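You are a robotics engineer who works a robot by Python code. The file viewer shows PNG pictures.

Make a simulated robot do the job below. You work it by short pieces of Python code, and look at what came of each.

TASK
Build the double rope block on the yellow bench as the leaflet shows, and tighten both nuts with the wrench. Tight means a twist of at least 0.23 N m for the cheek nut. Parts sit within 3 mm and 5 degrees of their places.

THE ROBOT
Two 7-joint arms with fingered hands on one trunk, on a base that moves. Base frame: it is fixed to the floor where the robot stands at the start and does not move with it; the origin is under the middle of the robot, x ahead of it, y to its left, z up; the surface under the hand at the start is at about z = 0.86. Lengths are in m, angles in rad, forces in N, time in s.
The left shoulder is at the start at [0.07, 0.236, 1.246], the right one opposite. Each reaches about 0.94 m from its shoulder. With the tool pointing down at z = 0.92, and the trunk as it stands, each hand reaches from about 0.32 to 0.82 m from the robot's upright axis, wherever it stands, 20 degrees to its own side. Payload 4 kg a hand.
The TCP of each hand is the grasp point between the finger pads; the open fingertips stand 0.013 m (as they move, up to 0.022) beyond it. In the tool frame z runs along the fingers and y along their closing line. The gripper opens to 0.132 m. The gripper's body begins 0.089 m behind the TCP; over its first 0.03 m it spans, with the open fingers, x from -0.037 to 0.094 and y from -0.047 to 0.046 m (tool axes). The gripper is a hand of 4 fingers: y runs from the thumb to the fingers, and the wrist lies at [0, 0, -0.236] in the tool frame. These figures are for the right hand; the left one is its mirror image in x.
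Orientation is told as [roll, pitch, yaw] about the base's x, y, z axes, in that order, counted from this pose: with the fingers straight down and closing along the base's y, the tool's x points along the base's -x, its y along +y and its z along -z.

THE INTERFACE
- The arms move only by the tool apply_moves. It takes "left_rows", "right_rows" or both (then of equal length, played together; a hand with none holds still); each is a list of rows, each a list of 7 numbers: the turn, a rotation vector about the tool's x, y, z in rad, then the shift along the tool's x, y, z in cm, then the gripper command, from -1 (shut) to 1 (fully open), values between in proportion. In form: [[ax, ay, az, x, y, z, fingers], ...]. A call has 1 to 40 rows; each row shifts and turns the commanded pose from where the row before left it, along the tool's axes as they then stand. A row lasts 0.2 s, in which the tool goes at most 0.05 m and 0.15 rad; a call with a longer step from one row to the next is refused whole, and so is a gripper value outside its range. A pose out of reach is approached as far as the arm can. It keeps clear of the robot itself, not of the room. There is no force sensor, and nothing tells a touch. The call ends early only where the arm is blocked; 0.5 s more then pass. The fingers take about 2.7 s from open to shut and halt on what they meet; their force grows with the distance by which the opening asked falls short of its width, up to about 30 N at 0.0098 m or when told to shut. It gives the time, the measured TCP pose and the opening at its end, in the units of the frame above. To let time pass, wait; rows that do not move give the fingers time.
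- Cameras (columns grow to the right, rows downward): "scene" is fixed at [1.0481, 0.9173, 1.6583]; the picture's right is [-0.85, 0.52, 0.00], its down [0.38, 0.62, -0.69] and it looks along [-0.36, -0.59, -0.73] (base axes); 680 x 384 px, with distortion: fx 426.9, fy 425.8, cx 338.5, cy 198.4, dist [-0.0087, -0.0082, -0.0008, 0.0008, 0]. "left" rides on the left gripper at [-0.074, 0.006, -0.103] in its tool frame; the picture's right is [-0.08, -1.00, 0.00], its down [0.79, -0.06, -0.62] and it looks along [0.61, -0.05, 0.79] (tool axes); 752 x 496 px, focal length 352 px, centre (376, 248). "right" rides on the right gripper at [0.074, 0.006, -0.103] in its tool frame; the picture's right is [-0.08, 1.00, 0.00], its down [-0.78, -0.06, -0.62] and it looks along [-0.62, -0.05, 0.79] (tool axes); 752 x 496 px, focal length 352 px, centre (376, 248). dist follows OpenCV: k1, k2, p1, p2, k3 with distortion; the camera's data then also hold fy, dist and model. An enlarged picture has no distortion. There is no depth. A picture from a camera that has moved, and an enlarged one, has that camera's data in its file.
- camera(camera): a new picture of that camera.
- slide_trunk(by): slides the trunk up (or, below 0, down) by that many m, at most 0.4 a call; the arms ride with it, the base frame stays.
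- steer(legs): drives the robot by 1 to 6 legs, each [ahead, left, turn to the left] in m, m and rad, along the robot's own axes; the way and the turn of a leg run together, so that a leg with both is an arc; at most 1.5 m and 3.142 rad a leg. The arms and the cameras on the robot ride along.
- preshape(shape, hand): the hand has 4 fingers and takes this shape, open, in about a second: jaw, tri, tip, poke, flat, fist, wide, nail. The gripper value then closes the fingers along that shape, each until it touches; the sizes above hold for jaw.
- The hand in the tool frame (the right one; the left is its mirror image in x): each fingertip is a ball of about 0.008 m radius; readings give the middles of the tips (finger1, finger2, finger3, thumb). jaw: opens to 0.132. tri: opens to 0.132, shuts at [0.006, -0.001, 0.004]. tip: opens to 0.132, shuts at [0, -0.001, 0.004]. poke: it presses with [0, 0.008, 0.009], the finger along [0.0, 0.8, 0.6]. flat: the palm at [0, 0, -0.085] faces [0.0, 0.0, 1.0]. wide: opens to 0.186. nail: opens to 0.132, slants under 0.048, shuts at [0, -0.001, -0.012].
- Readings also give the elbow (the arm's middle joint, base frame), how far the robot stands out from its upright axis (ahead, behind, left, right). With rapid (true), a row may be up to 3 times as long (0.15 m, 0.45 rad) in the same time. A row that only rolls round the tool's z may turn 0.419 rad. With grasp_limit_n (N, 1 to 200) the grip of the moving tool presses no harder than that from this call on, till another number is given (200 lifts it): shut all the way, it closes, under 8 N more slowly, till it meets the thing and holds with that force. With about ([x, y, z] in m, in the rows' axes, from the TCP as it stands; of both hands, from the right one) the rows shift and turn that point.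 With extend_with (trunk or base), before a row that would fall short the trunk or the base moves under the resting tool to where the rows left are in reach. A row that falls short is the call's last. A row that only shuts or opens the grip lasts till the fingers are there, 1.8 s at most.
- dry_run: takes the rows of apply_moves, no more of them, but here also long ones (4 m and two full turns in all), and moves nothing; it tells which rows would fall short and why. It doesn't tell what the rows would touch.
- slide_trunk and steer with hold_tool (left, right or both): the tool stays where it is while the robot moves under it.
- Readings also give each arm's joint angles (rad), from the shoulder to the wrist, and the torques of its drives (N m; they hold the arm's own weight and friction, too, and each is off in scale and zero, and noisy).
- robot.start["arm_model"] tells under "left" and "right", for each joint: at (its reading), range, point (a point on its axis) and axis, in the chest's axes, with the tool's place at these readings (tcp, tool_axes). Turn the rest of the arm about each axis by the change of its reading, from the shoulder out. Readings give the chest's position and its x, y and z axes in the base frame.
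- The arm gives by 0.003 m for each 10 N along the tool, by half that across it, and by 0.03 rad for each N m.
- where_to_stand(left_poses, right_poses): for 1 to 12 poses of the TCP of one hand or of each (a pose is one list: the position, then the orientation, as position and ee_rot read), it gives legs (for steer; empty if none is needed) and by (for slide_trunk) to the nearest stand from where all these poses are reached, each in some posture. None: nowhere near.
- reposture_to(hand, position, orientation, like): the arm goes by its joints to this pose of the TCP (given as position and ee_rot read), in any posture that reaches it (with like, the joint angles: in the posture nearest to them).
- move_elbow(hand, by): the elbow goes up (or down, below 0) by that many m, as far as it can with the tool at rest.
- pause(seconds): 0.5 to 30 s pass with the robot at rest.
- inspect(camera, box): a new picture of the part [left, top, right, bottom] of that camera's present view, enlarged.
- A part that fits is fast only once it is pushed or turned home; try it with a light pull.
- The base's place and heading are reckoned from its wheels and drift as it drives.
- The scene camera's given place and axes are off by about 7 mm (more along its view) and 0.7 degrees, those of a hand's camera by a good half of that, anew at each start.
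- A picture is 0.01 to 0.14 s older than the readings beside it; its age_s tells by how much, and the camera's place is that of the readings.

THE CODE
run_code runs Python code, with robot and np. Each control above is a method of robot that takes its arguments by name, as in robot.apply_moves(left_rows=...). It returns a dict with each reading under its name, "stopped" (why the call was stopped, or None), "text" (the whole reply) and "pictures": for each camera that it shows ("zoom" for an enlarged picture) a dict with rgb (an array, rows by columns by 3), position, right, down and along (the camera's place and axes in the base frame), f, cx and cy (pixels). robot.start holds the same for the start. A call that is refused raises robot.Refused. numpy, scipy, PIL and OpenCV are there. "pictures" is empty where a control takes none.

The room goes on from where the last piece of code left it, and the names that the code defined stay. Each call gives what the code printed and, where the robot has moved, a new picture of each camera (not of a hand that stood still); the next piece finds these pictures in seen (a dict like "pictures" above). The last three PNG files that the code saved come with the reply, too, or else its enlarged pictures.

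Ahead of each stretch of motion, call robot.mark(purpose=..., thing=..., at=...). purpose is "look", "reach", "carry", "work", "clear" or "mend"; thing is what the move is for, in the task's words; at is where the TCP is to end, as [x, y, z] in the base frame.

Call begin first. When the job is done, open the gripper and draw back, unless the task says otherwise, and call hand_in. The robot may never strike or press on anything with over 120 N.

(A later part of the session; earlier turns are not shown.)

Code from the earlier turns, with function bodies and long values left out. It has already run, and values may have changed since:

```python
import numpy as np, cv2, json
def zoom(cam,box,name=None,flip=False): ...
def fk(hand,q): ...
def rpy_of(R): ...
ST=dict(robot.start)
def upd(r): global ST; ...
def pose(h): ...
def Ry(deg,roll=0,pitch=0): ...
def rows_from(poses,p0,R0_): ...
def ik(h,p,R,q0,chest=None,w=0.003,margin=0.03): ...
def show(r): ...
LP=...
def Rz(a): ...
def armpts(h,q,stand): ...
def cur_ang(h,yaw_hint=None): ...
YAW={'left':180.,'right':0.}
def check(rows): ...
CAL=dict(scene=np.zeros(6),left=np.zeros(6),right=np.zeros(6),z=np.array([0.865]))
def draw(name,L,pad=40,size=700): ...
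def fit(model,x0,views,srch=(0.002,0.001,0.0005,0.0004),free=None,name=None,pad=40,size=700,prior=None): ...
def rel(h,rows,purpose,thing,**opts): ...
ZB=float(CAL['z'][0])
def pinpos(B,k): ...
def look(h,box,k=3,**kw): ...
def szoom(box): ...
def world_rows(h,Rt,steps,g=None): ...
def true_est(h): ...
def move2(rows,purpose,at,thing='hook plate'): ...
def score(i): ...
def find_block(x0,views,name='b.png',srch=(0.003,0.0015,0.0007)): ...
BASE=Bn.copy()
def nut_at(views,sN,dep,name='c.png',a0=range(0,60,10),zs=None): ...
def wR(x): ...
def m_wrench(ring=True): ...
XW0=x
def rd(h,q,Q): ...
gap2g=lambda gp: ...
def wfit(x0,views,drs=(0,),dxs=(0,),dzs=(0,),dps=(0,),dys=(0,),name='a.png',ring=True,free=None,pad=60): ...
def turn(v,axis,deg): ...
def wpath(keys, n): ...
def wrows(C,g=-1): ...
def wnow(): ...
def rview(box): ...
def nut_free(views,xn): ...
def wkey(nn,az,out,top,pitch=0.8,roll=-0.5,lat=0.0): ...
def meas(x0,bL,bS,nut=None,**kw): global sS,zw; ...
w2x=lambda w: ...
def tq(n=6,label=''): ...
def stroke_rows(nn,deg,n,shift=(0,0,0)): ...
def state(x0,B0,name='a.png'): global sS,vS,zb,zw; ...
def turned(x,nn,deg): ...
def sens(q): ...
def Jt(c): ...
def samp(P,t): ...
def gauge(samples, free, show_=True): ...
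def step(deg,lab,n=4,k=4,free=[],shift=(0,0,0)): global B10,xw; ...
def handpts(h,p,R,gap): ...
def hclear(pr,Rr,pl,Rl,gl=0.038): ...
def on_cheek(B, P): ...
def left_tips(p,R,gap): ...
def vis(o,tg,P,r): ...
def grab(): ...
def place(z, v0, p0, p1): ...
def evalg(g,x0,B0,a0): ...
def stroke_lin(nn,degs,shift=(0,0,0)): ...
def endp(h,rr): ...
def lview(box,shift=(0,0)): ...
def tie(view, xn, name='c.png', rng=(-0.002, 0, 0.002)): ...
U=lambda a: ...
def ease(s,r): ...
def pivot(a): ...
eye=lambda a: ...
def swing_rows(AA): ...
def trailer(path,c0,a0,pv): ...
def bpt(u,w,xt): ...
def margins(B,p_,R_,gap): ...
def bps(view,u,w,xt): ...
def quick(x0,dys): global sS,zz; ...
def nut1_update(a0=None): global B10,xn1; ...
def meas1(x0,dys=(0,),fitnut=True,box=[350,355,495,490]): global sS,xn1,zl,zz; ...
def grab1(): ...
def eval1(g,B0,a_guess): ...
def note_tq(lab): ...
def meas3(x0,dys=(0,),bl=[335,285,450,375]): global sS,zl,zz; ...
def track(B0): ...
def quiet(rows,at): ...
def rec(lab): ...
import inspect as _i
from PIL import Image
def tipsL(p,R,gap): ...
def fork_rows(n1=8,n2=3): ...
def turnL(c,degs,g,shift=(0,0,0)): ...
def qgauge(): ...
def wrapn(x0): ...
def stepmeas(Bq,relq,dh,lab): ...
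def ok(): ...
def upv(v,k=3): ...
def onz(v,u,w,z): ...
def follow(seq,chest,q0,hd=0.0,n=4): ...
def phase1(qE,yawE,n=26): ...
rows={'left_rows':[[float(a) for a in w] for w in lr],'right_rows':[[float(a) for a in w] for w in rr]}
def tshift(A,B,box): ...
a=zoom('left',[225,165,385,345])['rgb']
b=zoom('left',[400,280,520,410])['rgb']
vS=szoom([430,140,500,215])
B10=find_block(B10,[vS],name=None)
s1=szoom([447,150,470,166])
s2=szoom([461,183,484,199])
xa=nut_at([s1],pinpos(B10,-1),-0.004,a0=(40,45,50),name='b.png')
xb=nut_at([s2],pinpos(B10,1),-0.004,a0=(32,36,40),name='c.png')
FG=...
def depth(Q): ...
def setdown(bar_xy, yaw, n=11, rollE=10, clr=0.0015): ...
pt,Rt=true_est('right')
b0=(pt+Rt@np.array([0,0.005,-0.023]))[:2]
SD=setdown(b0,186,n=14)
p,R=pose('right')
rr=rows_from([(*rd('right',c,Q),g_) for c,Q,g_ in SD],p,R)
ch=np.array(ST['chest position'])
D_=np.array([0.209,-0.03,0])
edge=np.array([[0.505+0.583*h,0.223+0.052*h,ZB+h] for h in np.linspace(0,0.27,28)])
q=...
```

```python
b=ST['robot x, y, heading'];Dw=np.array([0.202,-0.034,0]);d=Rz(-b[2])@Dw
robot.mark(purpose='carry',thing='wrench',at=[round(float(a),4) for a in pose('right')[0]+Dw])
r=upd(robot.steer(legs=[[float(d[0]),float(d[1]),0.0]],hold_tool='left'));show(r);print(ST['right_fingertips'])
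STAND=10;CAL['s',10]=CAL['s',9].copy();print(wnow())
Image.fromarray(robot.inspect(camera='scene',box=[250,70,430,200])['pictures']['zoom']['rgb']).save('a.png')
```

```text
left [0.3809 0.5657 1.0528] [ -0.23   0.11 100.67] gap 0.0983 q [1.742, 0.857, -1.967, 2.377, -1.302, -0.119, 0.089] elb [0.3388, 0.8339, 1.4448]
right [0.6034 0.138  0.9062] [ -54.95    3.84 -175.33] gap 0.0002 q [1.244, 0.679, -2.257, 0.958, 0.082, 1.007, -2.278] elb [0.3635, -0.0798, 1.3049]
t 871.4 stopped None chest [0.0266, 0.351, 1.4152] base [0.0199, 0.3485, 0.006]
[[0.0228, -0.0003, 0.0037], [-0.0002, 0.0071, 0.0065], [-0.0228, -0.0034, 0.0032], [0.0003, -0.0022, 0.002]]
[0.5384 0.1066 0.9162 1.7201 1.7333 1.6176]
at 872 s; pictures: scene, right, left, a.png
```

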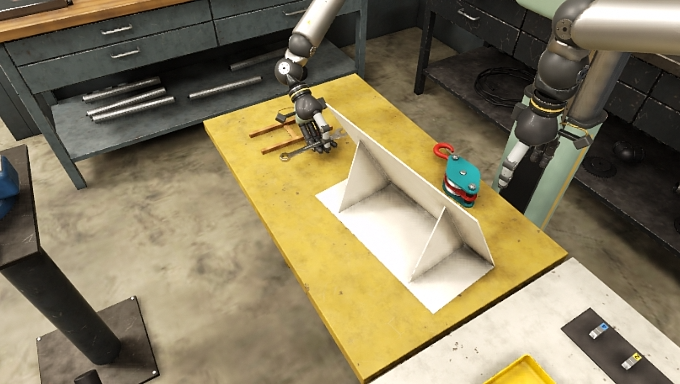

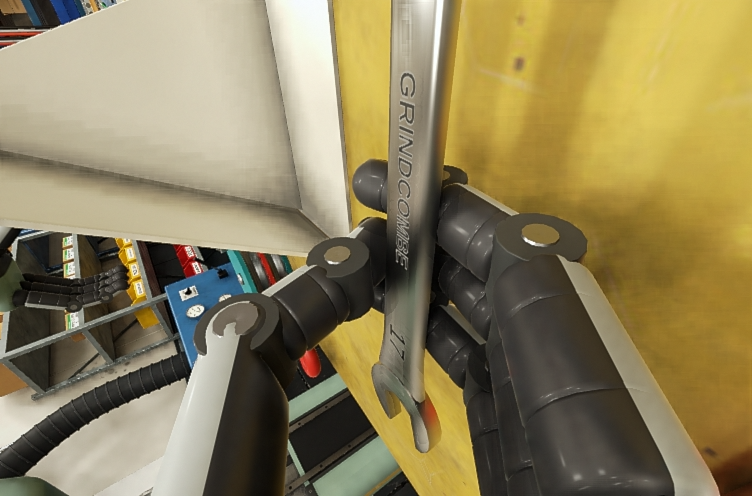

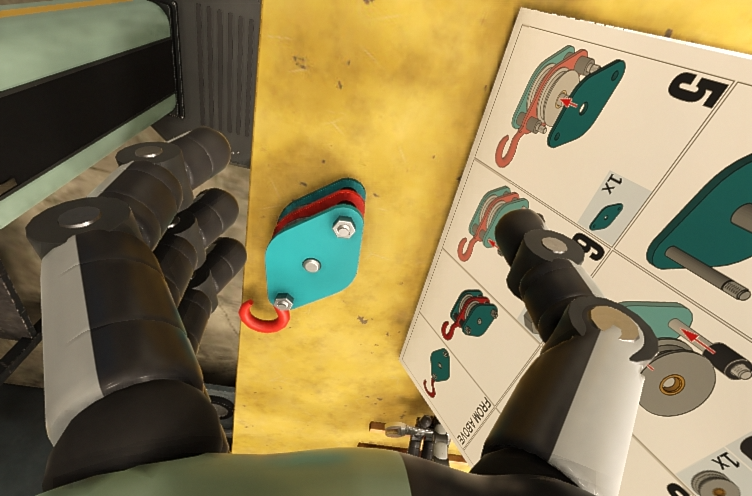

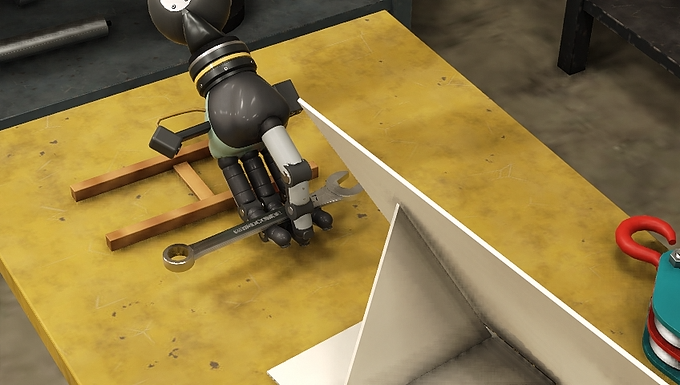

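```python
try:
    vv,pp,RR=look('right',[470,0,752,220],srch=16,sp=0.006,sy=0.015);print('offset',np.round((pp-true_est('right')[0])*1000,1))
except Exception as e: print('no fix',e)
sW=szoom([285,110,355,150]);x=wfit(w2x(wnow()),[sW],dxs=(-0.003,0,0.003),dys=(-0.003,0,0.003),free=[0,1,3],name='a.png');print(wnow()-[0,0,ZB,0,0,0])
```

```text
few matches 0
tcp [0.6043 0.1318 0.9043] [ -54.99    3.77 -175.79]
offset [ 0.7  0.4 -1.9]
14.3 [541.73 106.31  54.69] [-3.82  1.73  1.62] n=43/96 med=0.136mm in=0.65
11.8 [541.6  106.59  54.69] [1.91 1.73 1.62] n=48/96 med=0.160mm in=0.58
11.0 [540.19 108.83  54.69] [7.75 1.73 1.62] n=21/96 med=0.071mm in=0.86
[0.5384 0.1066 0.0547 1.7201 1.7333 1.6176]
at 875 s; pictures: a.png
```

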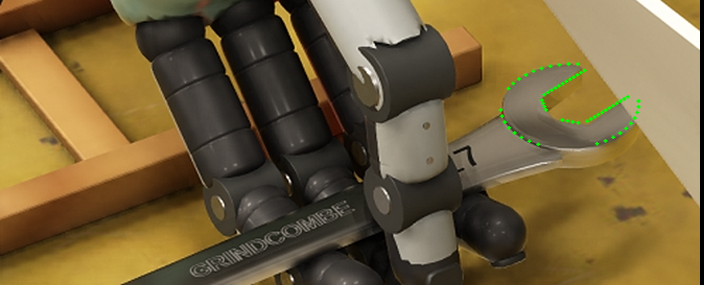

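```python
pt,Rt=true_est('right');b0=(pt+Rt@np.array([0,0.005,-0.023]))[:2]
SD=setdown(b0+[0.003,0.002],187,n=14,rollE=10,clr=0.003);p,R=pose('right');rr=[[float(a) for a in w] for w in rows_from([(*rd('right',c,Q),g_) for c,Q,g_ in SD],p,R)]
d=check({'right_rows':rr});print(d)
if 'every row' in d:
    r=rel('right',rr,'carry','wrench');print(true_est('right')[0]-[0,0,ZB],SD[-1][0]-[0,0,ZB])
    Image.fromarray(szoom([270,105,360,175])['rgb']).save('a.png')
```

```text
every row is in reach
left [0.3832 0.5661 1.0514] [ -0.11   0.11 100.67] gap 0.0983 q [1.745, 0.857, -1.965, 2.379, -1.304, -0.113, 0.091] elb [0.3376, 0.8326, 1.4436]
right [0.6087 0.1201 0.8749] [   9.91    0.17 -172.23] gap 0.0002 q [1.484, 0.339, -2.253, 1.232, -0.991, 0.019, -2.302] elb [0.4307, 0.0256, 1.3645]
t 880.4 stopped None chest [0.0287, 0.3536, 1.412] base [0.02, 0.3485, 0.006]
[[0.0231, -0.001, 0.0042], [-0.0002, 0.0071, 0.0065], [-0.0228, -0.0034, 0.0032], [0.0003, -0.0022, 0.002]]
[0.6087 0.1135 0.0134] [0.6074 0.1127 0.0162]
at 880 s; pictures: scene, right, a.png
```

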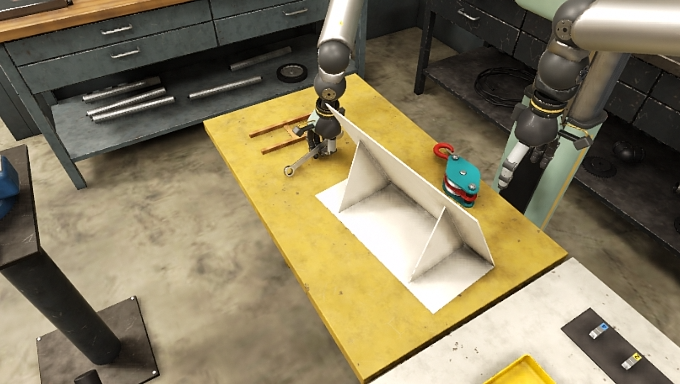

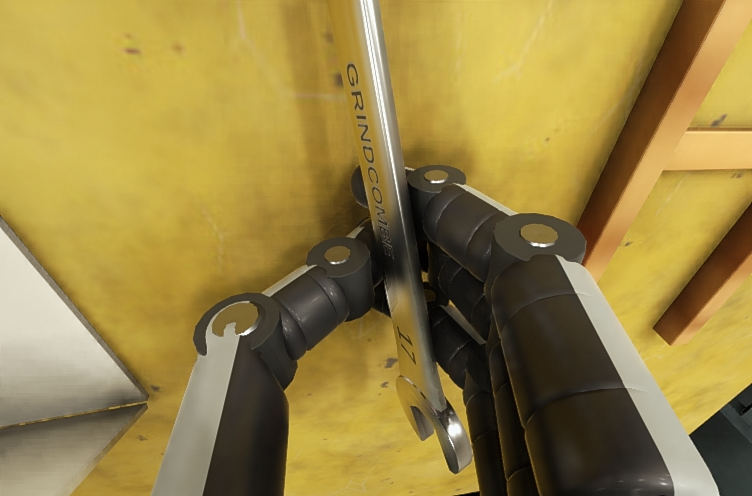

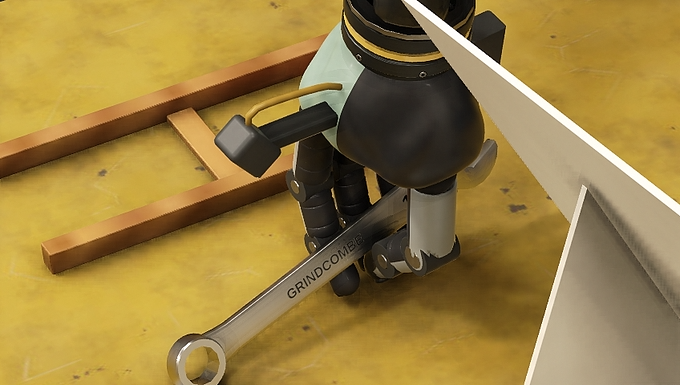

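```python
sR=szoom([275,125,345,185]);sR2=szoom([278,160,306,182]);zz=rview([350,340,510,494])
Image.fromarray(sR['rgb']).save('b.png');Image.fromarray(sR2['rgb']).save('c.png')
pt,Rt=true_est('right')
best=[]
for az in (14,20):
  for pit in (10,15,20):
    for ro in (-55,-68):
      for dz in (0,0.006):
        Rw=wR(np.r_[0,0,0,np.radians([az,pit,ro])/10]);c=pt+Rt@np.array([0,0.002,-0.022])+[0,0,dz];x0=np.r_[c-Rw[:,0]*0.067,np.radians([az,pit,ro])/10]
        try: x,i=fit(m_wrench(True),x0,[sR,zz],srch=(0.004,0.002,0.001,0.0005));best.append((score(i),x,i))
        except Exception as e: pass
best.sort(key=lambda a:-a[0])
for s,x,i in best[:4]: print(round(s,1),np.round((x[:3]-[0,0,ZB])*1000,1),np.round(np.degrees(x[3:]*10),1),i,'ring',np.round((x[:3]+wR(x)[:,0]*0.183-[0,0,ZB])*1000,1))
x=best[0][1];draw('a.png',[(v,m_wrench(True)(x,v)[0]) for v in (sR,zz)],60,600)
```

```text
51.4 [548.5 101.3  52.9] [ 14.    8.8 -67.4] n=97/192 med=0.117mm in=0.65 ring [723.9 145.2  24.9]
44.9 [548.9 101.4  52.5] [ 14.5  12.5 -67.7] n=93/192 med=0.128mm in=0.62 ring [721.9 146.2  12.9]
42.2 [548.6 101.3  52.5] [ 13.8   9.3 -67.5] n=94/192 med=0.133mm in=0.59 ring [723.9 144.5  23. ]
40.9 [546.9  99.9  50.4] [ 13.3  11.5 -73.2] n=97/192 med=0.163mm in=0.59 ring [721.4 141.3  14. ]
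at 880 s; pictures: b.png, c.png, a.png
```

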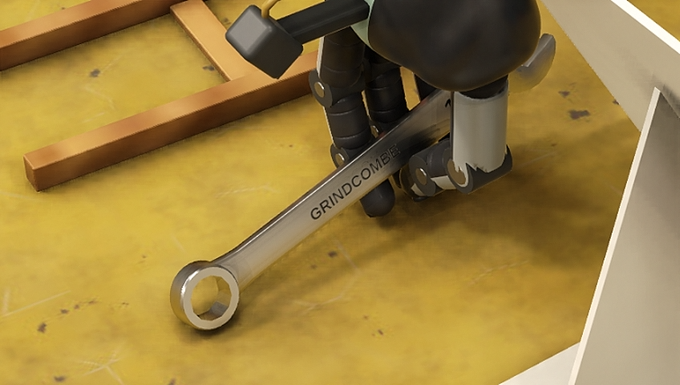

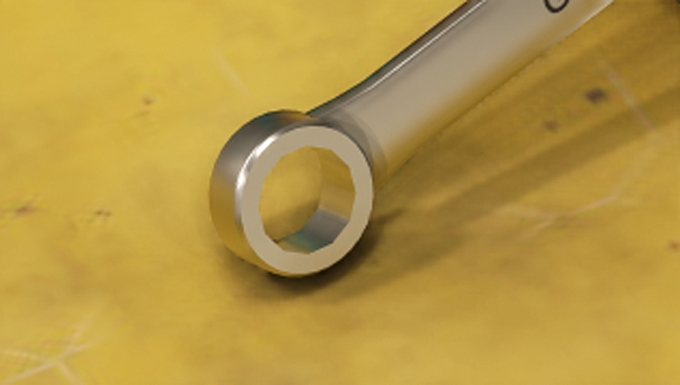

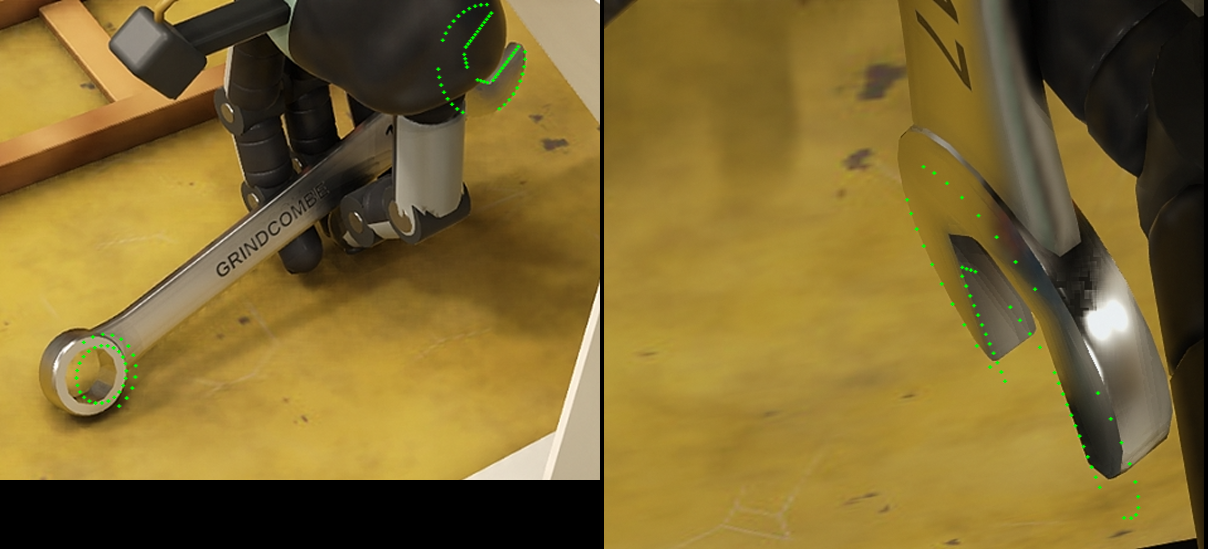

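```python
p,R=pose('right');g1=gap2g(0.0033)
rr=[[float(a) for a in w] for w in world_rows('right',R,[[0,0,0.0006],[0,0,0.0006],[0,0,0]],g1)]
r=rel('right',rr,'carry','wrench');print(true_est('right')[0]-[0,0,ZB])
Image.fromarray(szoom([275,120,350,185])['rgb']).save('a.png');Image.fromarray(robot.camera(camera='right')['pictures']['right']['rgb']).save('b.png')
```

```text
left [0.383  0.5661 1.0516] [ -0.11   0.11 100.67] gap 0.0983 q [1.747, 0.859, -1.965, 2.381, -1.304, -0.113, 0.091] elb [0.3376, 0.8326, 1.4436]
right [0.6076 0.1209 0.8771] [   9.8     0.17 -172.23] gap 0.0053 q [1.485, 0.342, -2.251, 1.239, -0.993, 0.019, -2.3] elb [0.4307, 0.0256, 1.3645]
t 882.4 stopped None chest [0.0287, 0.3535, 1.412] base [0.02, 0.3485, 0.006]
[[0.0237, 0.0074, 0.0045], [0.0, 0.0092, 0.0048], [-0.0229, 0.0095, 0.004], [-0.0007, -0.0105, 0.0031]]
[0.6076 0.1143 0.0156]
at 882 s; pictures: scene, right, a.png, b.png
```

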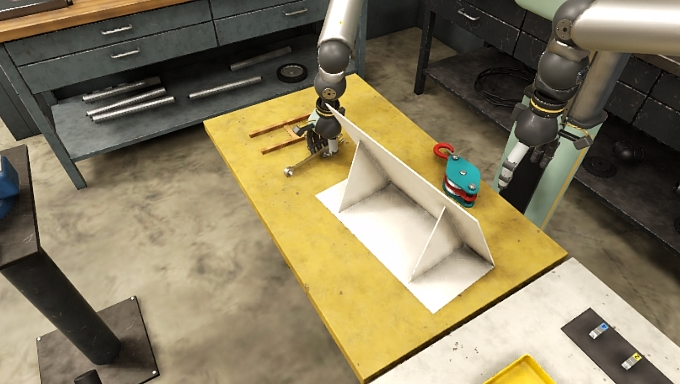

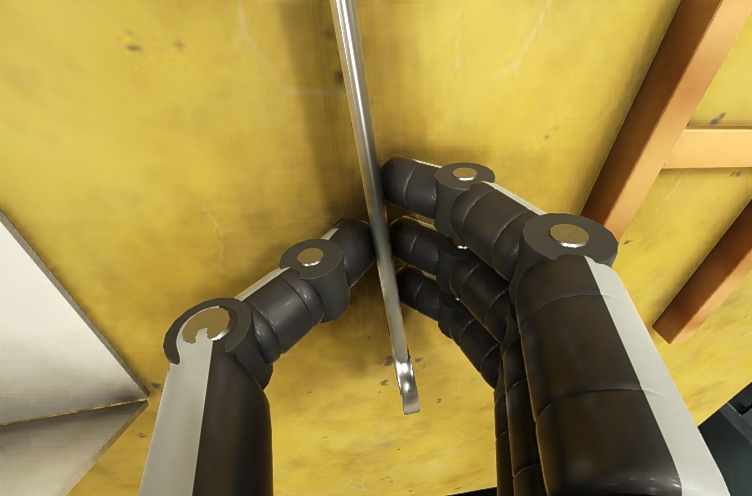

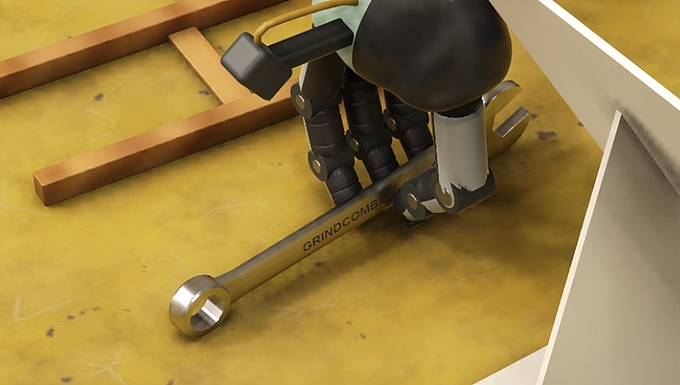

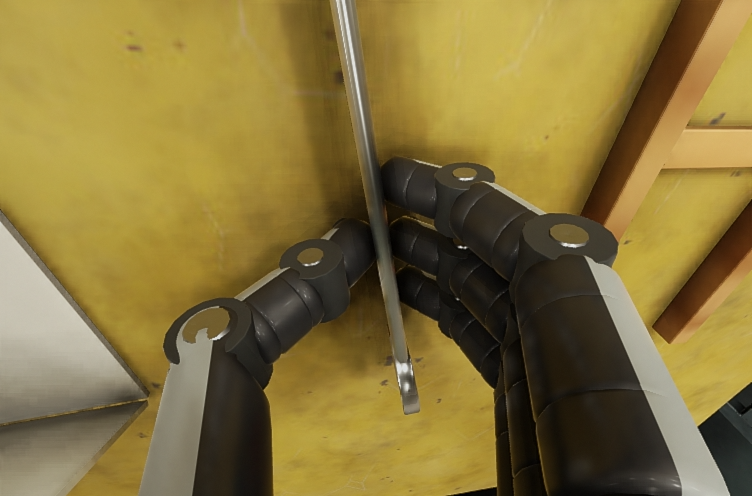

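```python
sR=szoom([275,125,345,185]);sH=szoom([318,126,346,146]);sR2=szoom([278,160,306,182]);zz=rview([340,320,490,430])
Image.fromarray(np.vstack([sH['rgb'],sR2['rgb']])).save('b.png');Image.fromarray(zz['rgb']).save('c.png')
pt,Rt=true_est('right');best=[]
for az in (12,15):
  for pit in (1.5,5):
    for ro in (-85,-98):
      for dy in (-0.002,0.002):
       for dx in (-0.003,0.003):
        Rw=wR(np.r_[0,0,0,np.radians([az,pit,ro])/10]);c=np.r_[pt[0]+dx,pt[1]+0.003+dy,ZB+0.0135+0.116*np.sin(np.radians(pit))];x0=np.r_[c-Rw[:,0]*0.067,np.radians([az,pit,ro])/10]
        try: x,i=fit(m_wrench(True),x0,[sH,sR2],srch=(0.003,0.0015,0.0007));best.append((score(i),x,i))
        except Exception as e: pass
best.sort(key=lambda a:-a[0])
for s,x,i in best[:4]: print(round(s,1),np.round((x[:3]-[0,0,ZB])*1000,1),np.round(np.degrees(x[3:]*10),1),i,'ring',np.round((x[:3]+wR(x)[:,0]*0.183-[0,0,ZB])*1000,1))
x=best[0][1];draw('a.png',[(v,m_wrench(True)(x,v)[0]) for v in (sH,sR2,zz)],60,450)
print([np.round(pt+Rt@np.array(t)-[0,0,ZB],4) for t in ST['right_fingertips']])
```

```text
81.9 [543.7 102.7  22.5] [ 10.1   3.3 -91.5] n=90/192 med=0.054mm in=0.97 ring [723.5 134.8  12. ]
79.0 [543.7 102.7  22.5] [ 10.1   3.3 -91.5] n=89/192 med=0.064mm in=0.96 ring [723.5 134.9  12.1]
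43.4 [545.  101.4  28.8] [ 10.9   4.9 -91.8] n=72/192 med=0.106mm in=0.75 ring [724.  136.   13.1]
21.6 [543.3  94.4  11.5] [ 14.5   0.  -89.7] n=58/192 med=0.144mm in=0.62 ring [720.4 140.3  11.5]
[array([0.6321, 0.1093, 0.0125]), array([0.6089, 0.1045, 0.0125]), array([0.5862, 0.1014, 0.0132]), array([0.6057, 0.1239, 0.0108])]
at 882 s; pictures: b.png, c.png, a.png
```

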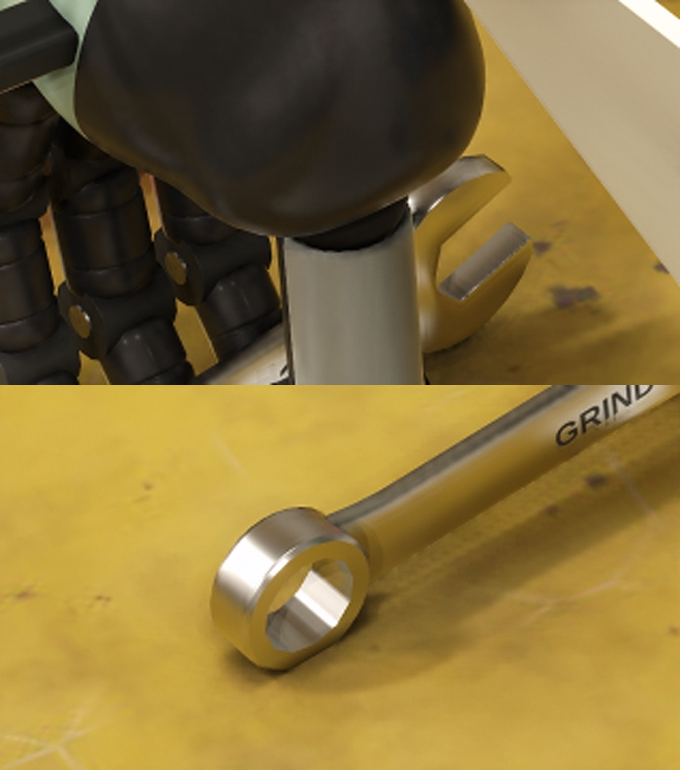

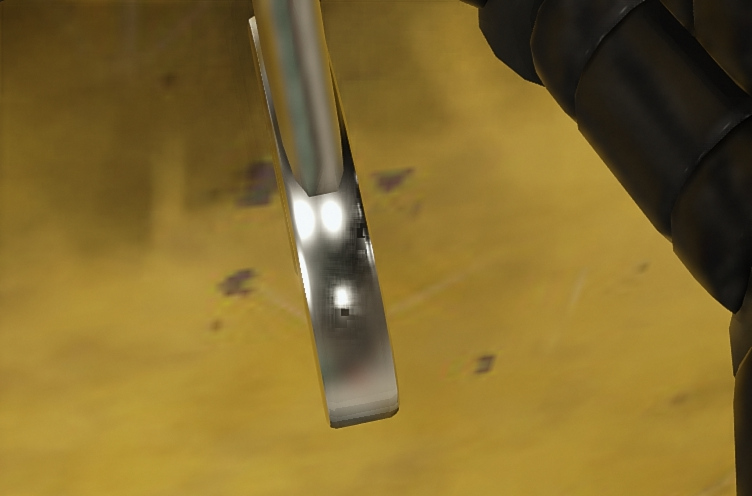

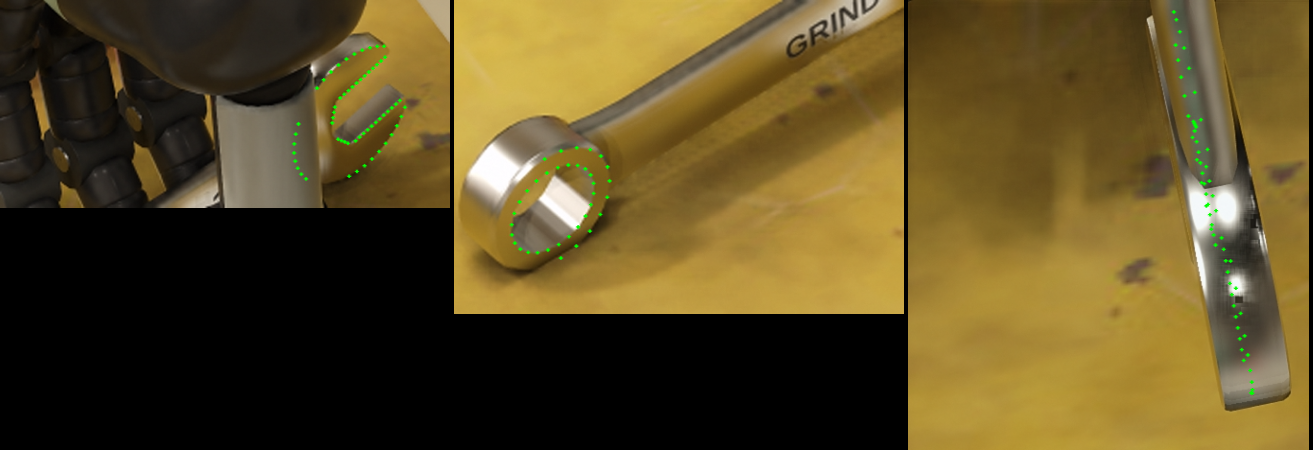

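```python
pt,Rt=true_est('right');p,R=pose('right');e0=np.degrees(rpy_of(Rt));ct=np.array([0,-0.0006,0.004]);c0=pt+Rt@ct;pv=np.array([0.7235,0.130,0]);poses=[];n=6
for k in range(1,n+1):
    s=k/n;f=s*s*(3-2*s);Z=Rz(np.radians(-10*f));Q=Ry(e0[2]-10*f,e0[0]+(-4-e0[0])*f,e0[1]);c=pv+Z@(c0-pv)+[0,0,0.0003*f]
    poses.append((*rd('right',c-Q@ct,Q),g1))
rr=[[float(a) for a in w] for w in rows_from(poses,p,R)];d=check({'right_rows':rr});print(d)
if 'every row' in d:
    r=rel('right',rr,'carry','wrench');pt,Rt=true_est('right');print([np.round(pt+Rt@np.array(t)-[0,0,ZB],4) for t in ST['right_fingertips']])
    Image.fromarray(szoom([275,120,355,185])['rgb']).save('a.png')
```

```text
every row is in reach
left [0.3831 0.566  1.0517] [ -0.11   0.11 100.67] gap 0.0983 q [1.747, 0.859, -1.965, 2.381, -1.304, -0.113, 0.091] elb [0.3376, 0.8326, 1.4436]
right [0.6076 0.1393 0.8779] [ -3.38   0.06 177.56] gap 0.0043 q [1.45, 0.473, -2.145, 1.26, -0.887, 0.11, -2.244] elb [0.4118, -0.0174, 1.3588]
t 884.1 stopped None chest [0.0287, 0.3533, 1.412] base [0.02, 0.3485, 0.006]
[[0.0237, 0.0074, 0.0045], [0.0, 0.0092, 0.0048], [-0.0225, 0.0099, 0.0051], [0.0002, -0.0118, 0.0025]]
[array([0.6311, 0.1243, 0.0115]), array([0.6073, 0.1238, 0.0111]), array([0.5848, 0.1243, 0.0107]), array([0.6086, 0.1446, 0.0146])]
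at 884 s; pictures: scene, right, a.png
```

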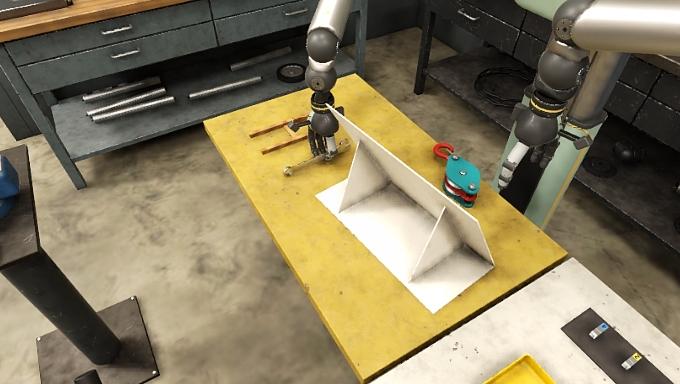

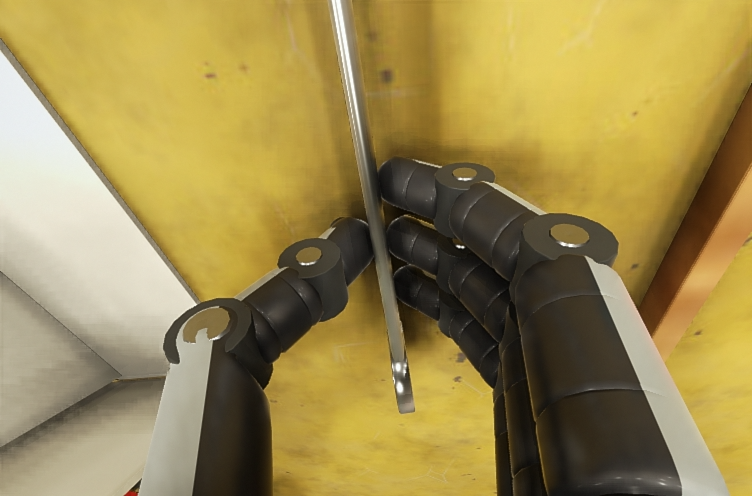

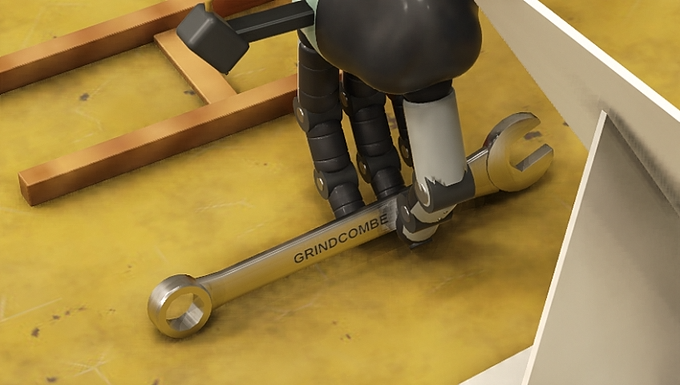

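```python
pt,Rt=true_est('right');p,R=pose('right');e0=np.degrees(rpy_of(Rt));poses=[]
tipF=lambda gp:np.array([0,0.008+gp/2,0.0048]);f0=pt+Rt@tipF(0.0033);yd=Rt[:,1].copy();yd[2]=0;yd/=np.linalg.norm(yd)
plan=[(-6,0.0033,0.0105,0.0003),(-11,0.0033,0.0097,0.001),(-15,0.0033,0.0093,0.0018),(-15,0.0067,0.0093,0.004),(-14.5,0.0102,0.0093,0.0068),(-14,0.014,0.0093,0.0098),(-13,0.018,0.0093,0.013),(-12,0.0225,0.0093,0.0165),(-11,0.028,0.0093,0.0205),(-10,0.034,0.0093,0.025),(-9,0.040,0.0095,0.029),(-8,0.046,0.0105,0.032)]
for ro,gp,hz,back in plan:
    Q=Ry(e0[2],ro,0);c=f0+yd*back;c[2]=ZB+hz;poses.append((*rd('right',c-Q@tipF(gp),Q),gap2g(gp)))
rr=[[float(a) for a in w] for w in rows_from(poses,p,R)];d=check({'right_rows':rr});print(d)
if 'every row' in d:
    r=rel('right',rr,'carry','wrench');pt,Rt=true_est('right');print([np.round(pt+Rt@np.array(t)-[0,0,ZB],4) for t in ST['right_fingertips']])
    Image.fromarray(szoom([275,120,355,185])['rgb']).save('a.png')
```

```text
every row is in reach
left [0.3831 0.566  1.0516] [ -0.11   0.11 100.67] gap 0.0983 q [1.745, 0.857, -1.965, 2.379, -1.304, -0.113, 0.091] elb [0.3376, 0.8326, 1.4436]
right [0.6066 0.1275 0.8795] [ -8.37   0.   177.79] gap 0.044 q [1.445, 0.552, -2.129, 1.279, -0.831, 0.159, -2.302] elb [0.405, -0.0402, 1.3575]
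t 887.0 stopped None chest [0.0285, 0.3534, 1.412] base [0.02, 0.3485, 0.006]
[[0.0236, 0.0299, 0.0051], [0.0001, 0.0294, 0.0059], [-0.023, 0.0303, 0.0057], [0.0, -0.0313, 0.0037]]
[array([0.6288, 0.0909, 0.0086]), array([0.6054, 0.0927, 0.0079]), array([0.5823, 0.0929, 0.008 ]), array([0.6082, 0.1524, 0.0189])]
at 887 s; pictures: scene, right, a.png
```

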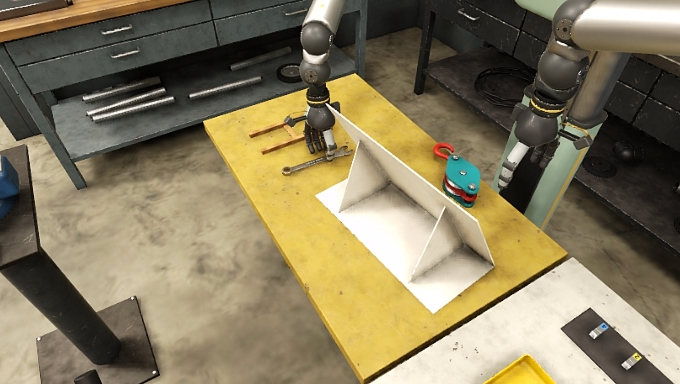

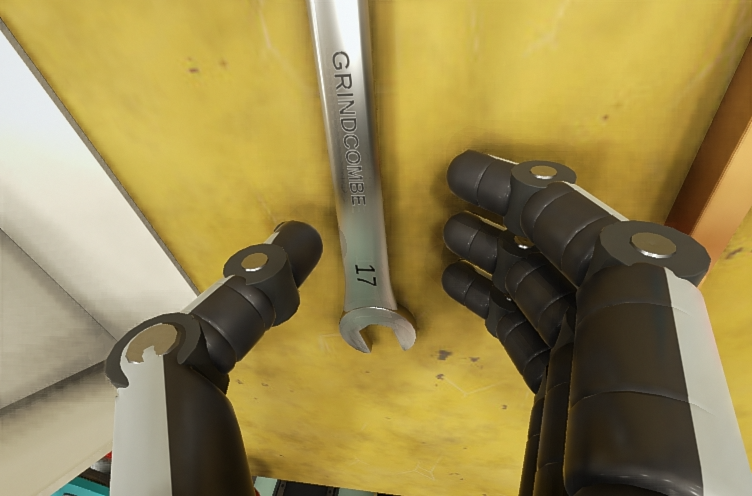

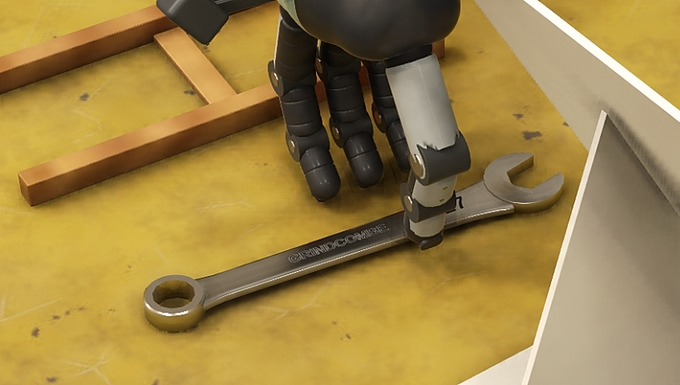

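```python
sR=szoom([275,135,360,185]);x0=XW0.copy();x0[:2]=[0.543,0.122];x0[3]=np.radians(-1)/10
xF=wfit(x0,[sR],dxs=(-0.006,-0.003,0,0.003,0.006),dys=(-0.003,0,0.003),free=[0,1,3],name='a.png')
print('head off',np.round((xF[:2]-XW0[:2])*1000,1),'turn %.1f'%np.degrees((xF[3]-XW0[3])*10),'ring off',np.round((xF[:2]+0.183*U(np.degrees(xF[3]*10))-XW0[:2]-0.183*U(np.degrees(XW0[3]*10)))*1000,1))
pt,Rt=true_est('right');p,R=pose('right');e0=np.degrees(rpy_of(Rt));qE=np.array([0.50,0.04,ZB+0.20]);via=pt+[0,-0.005,0.12];poses=[];n=11
for k in range(1,n+1):
    s=k/n;f=s*s*(3-2*s);c=(1-f)**2*pt+2*f*(1-f)*via+f*f*qE;gp=min(0.132,0.046+0.0096*max(0,k-2))
    poses.append((c,Ry(e0[2]-18*f*f,e0[0]*(1-f),0),gp))
for c,Q,gp in poses:
    P_,r_=handpts('right',c,Q,gp);print(np.round(c-[0,0,ZB],3),round(gp,3),'leaflet %.0f'%(1000*(np.linalg.norm(P_[:,None]-np.array(LP)[None],axis=2)-r_[:,None]).min()))
rr=[[float(a) for a in w] for w in rows_from([(*rd('right',c,Q),min(1.0,gap2g(gp))) for c,Q,gp in poses],p,R)]
lr=[[0,0,0,0,0,0,1.0]]*len(rr);rows={'left_rows':lr,'right_rows':rr};print(check(rows))
```

```text
54.0 [541.45 131.11   6.94] [-1.73 -0.63  0.1 ] n=80/96 med=0.092mm in=0.79
39.5 [541.41 120.51   6.94] [-0.07 -0.63  0.1 ] n=58/96 med=0.086mm in=0.83
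38.4 [541.42 120.51   6.94] [-0.06 -0.63  0.1 ] n=57/96 med=0.083mm in=0.82
head off [-7.3  6.2] turn -7.3 ring off [ -6.5 -17. ]
[0.607 0.121 0.024] 0.046 leaflet 65
[0.606 0.119 0.038] 0.046 leaflet 60
[0.603 0.117 0.06 ] 0.056 leaflet 53
[0.597 0.111 0.085] 0.065 leaflet 48
[0.587 0.103 0.111] 0.075 leaflet 51
[0.572 0.092 0.136] 0.084 leaflet 59
[0.554 0.079 0.158] 0.094 leaflet 74
[0.535 0.065 0.175] 0.104 leaflet 92
[0.518 0.053 0.189] 0.113 leaflet 108
[0.505 0.043 0.197] 0.123 leaflet 120
[0.5  0.04 0.2 ] 0.132 leaflet 121
every row is in reach
at 887 s; pictures: scene, a.png
```

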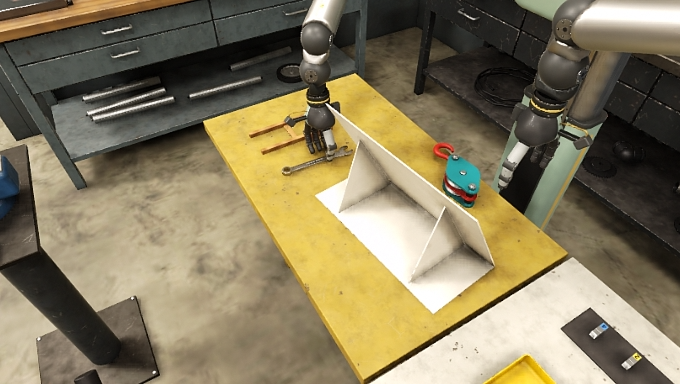

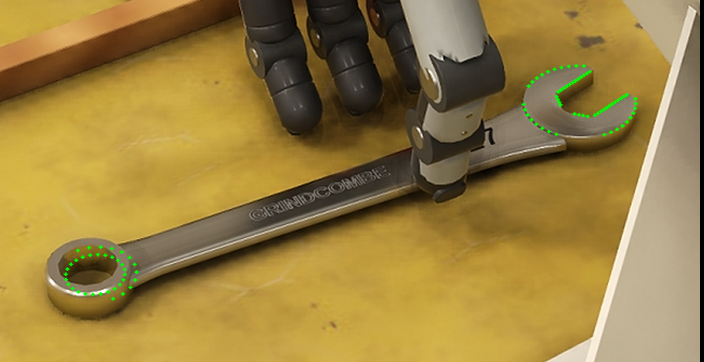

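```python
move2(rows,'clear',endp('right',rr),'wrench')
now=robot.camera(camera='scene')['pictures']['scene']['rgb'];st=robot.start['pictures']['scene']['rgb']
cr=lambda im:np.array(Image.fromarray(im[60:340,190:580]).resize((780,560),Image.BICUBIC))
Image.fromarray(np.hstack([cr(st),cr(now)])).save('a.png')
vS=szoom([425,135,500,215]);Bf=find_block(B10,[vS],name=None);print('block off',np.round((Bf[:2]-BASE[:2])*1000,1),'turn %.1f'%np.degrees((Bf[2]-BASE[2])*10))
xa=nut_at([szoom([447,150,470,166])],pinpos(Bf,-1),-0.004,a0=(44,48),name='/tmp/x.png');xb=nut_at([szoom([461,183,484,199])],pinpos(Bf,1),-0.004,a0=(34,38),name='/tmp/y.png')
print('nut rel',(np.degrees(xa[4]*10-Bf[2]*10))%60,(np.degrees(xb[4]*10-Bf[2]*10))%60)
A={'rgb':st};B={'rgb':now};print('rack',tshift(A,B,[258,140,285,158]),'leaflet',tshift(A,B,[400,195,450,290]),tshift(A,B,[335,170,385,220]))
Image.fromarray(vS['rgb']).resize((1020,578)).save('b.png');Image.fromarray(szoom([240,100,370,190])['rgb']).save('c.png')
```

```text
left [0.3835 0.5652 1.0513] [ -0.11   0.11 100.67] gap 0.1309 q [1.749, 0.859, -1.963, 2.379, -1.306, -0.108, 0.091] elb [0.3376, 0.8326, 1.4436]
right [0.5008 0.0466 1.0621] [  0.17   0.11 159.51] gap 0.0893 q [1.866, 0.965, -2.075, 1.965, -1.269, 0.051, -1.81] elb [0.3151, -0.1484, 1.4628]
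t 889.7 stopped None chest [0.0292, 0.3522, 1.4099] base [0.02, 0.3485, 0.006]
block [367.5 409.4] -20.8 n=143/152 med=0.140mm in=0.62
block off [ -8.7 -37.3] turn -18.6
nut [347.4 357.5] top over stud top -3.85 ang 47.4 n=82/85 med=0.055mm in=0.87
nut [387.9 461.9] top over stud top -3.85 ang 36.4 n=78/85 med=0.046mm in=0.92
nut rel 8.172672314424403 57.2491610004294
rack (np.int64(0), np.int64(0), 0.62) leaflet (np.int64(0), np.int64(0), 1.0) (np.int64(0), np.int64(0), 1.0)
at 890 s; pictures: scene, right, left, y.png, b.png, c.png
```

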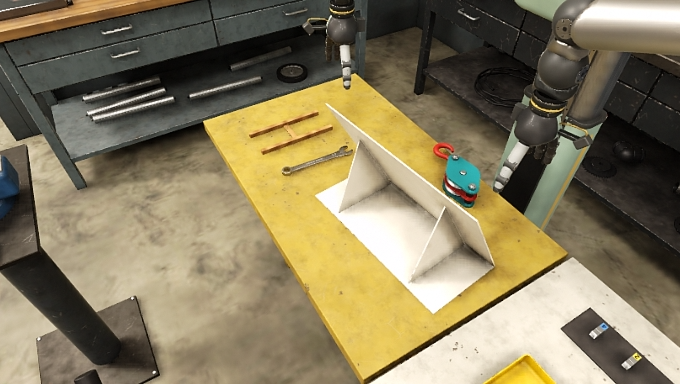

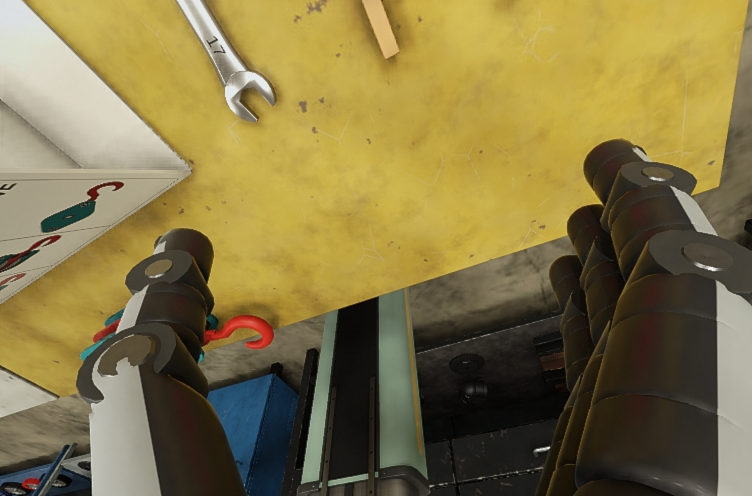

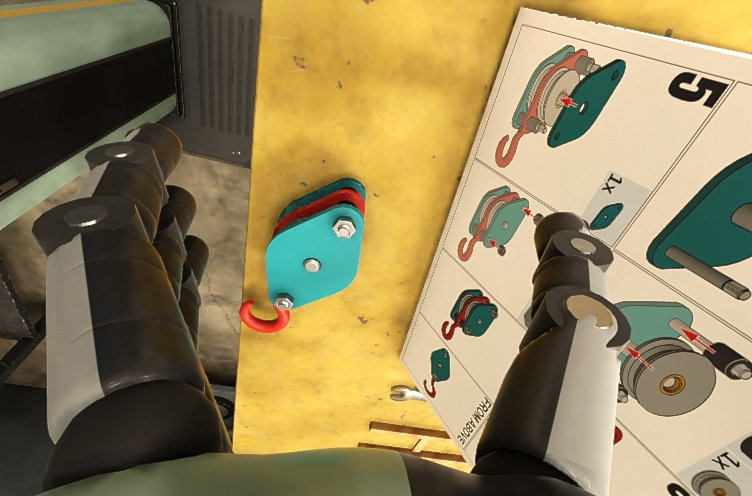

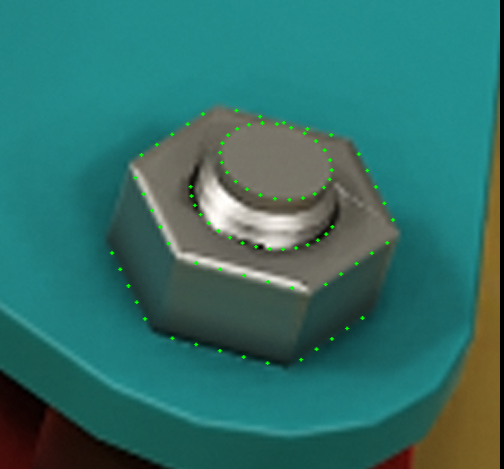

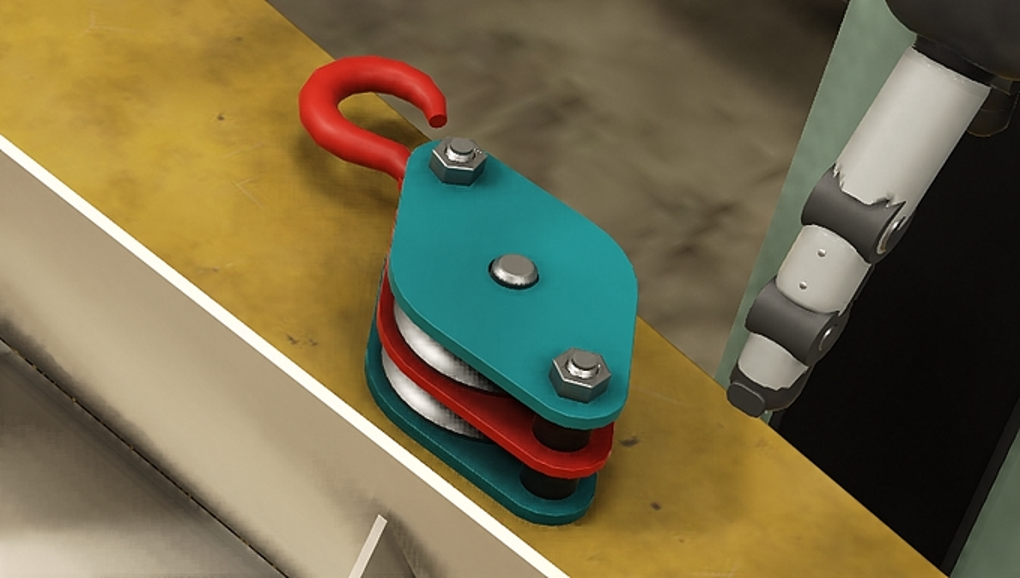

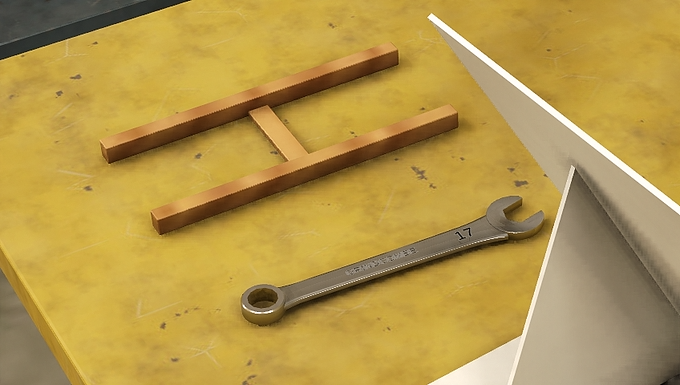

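Request:
hand_in()

```text
Handed in.
```

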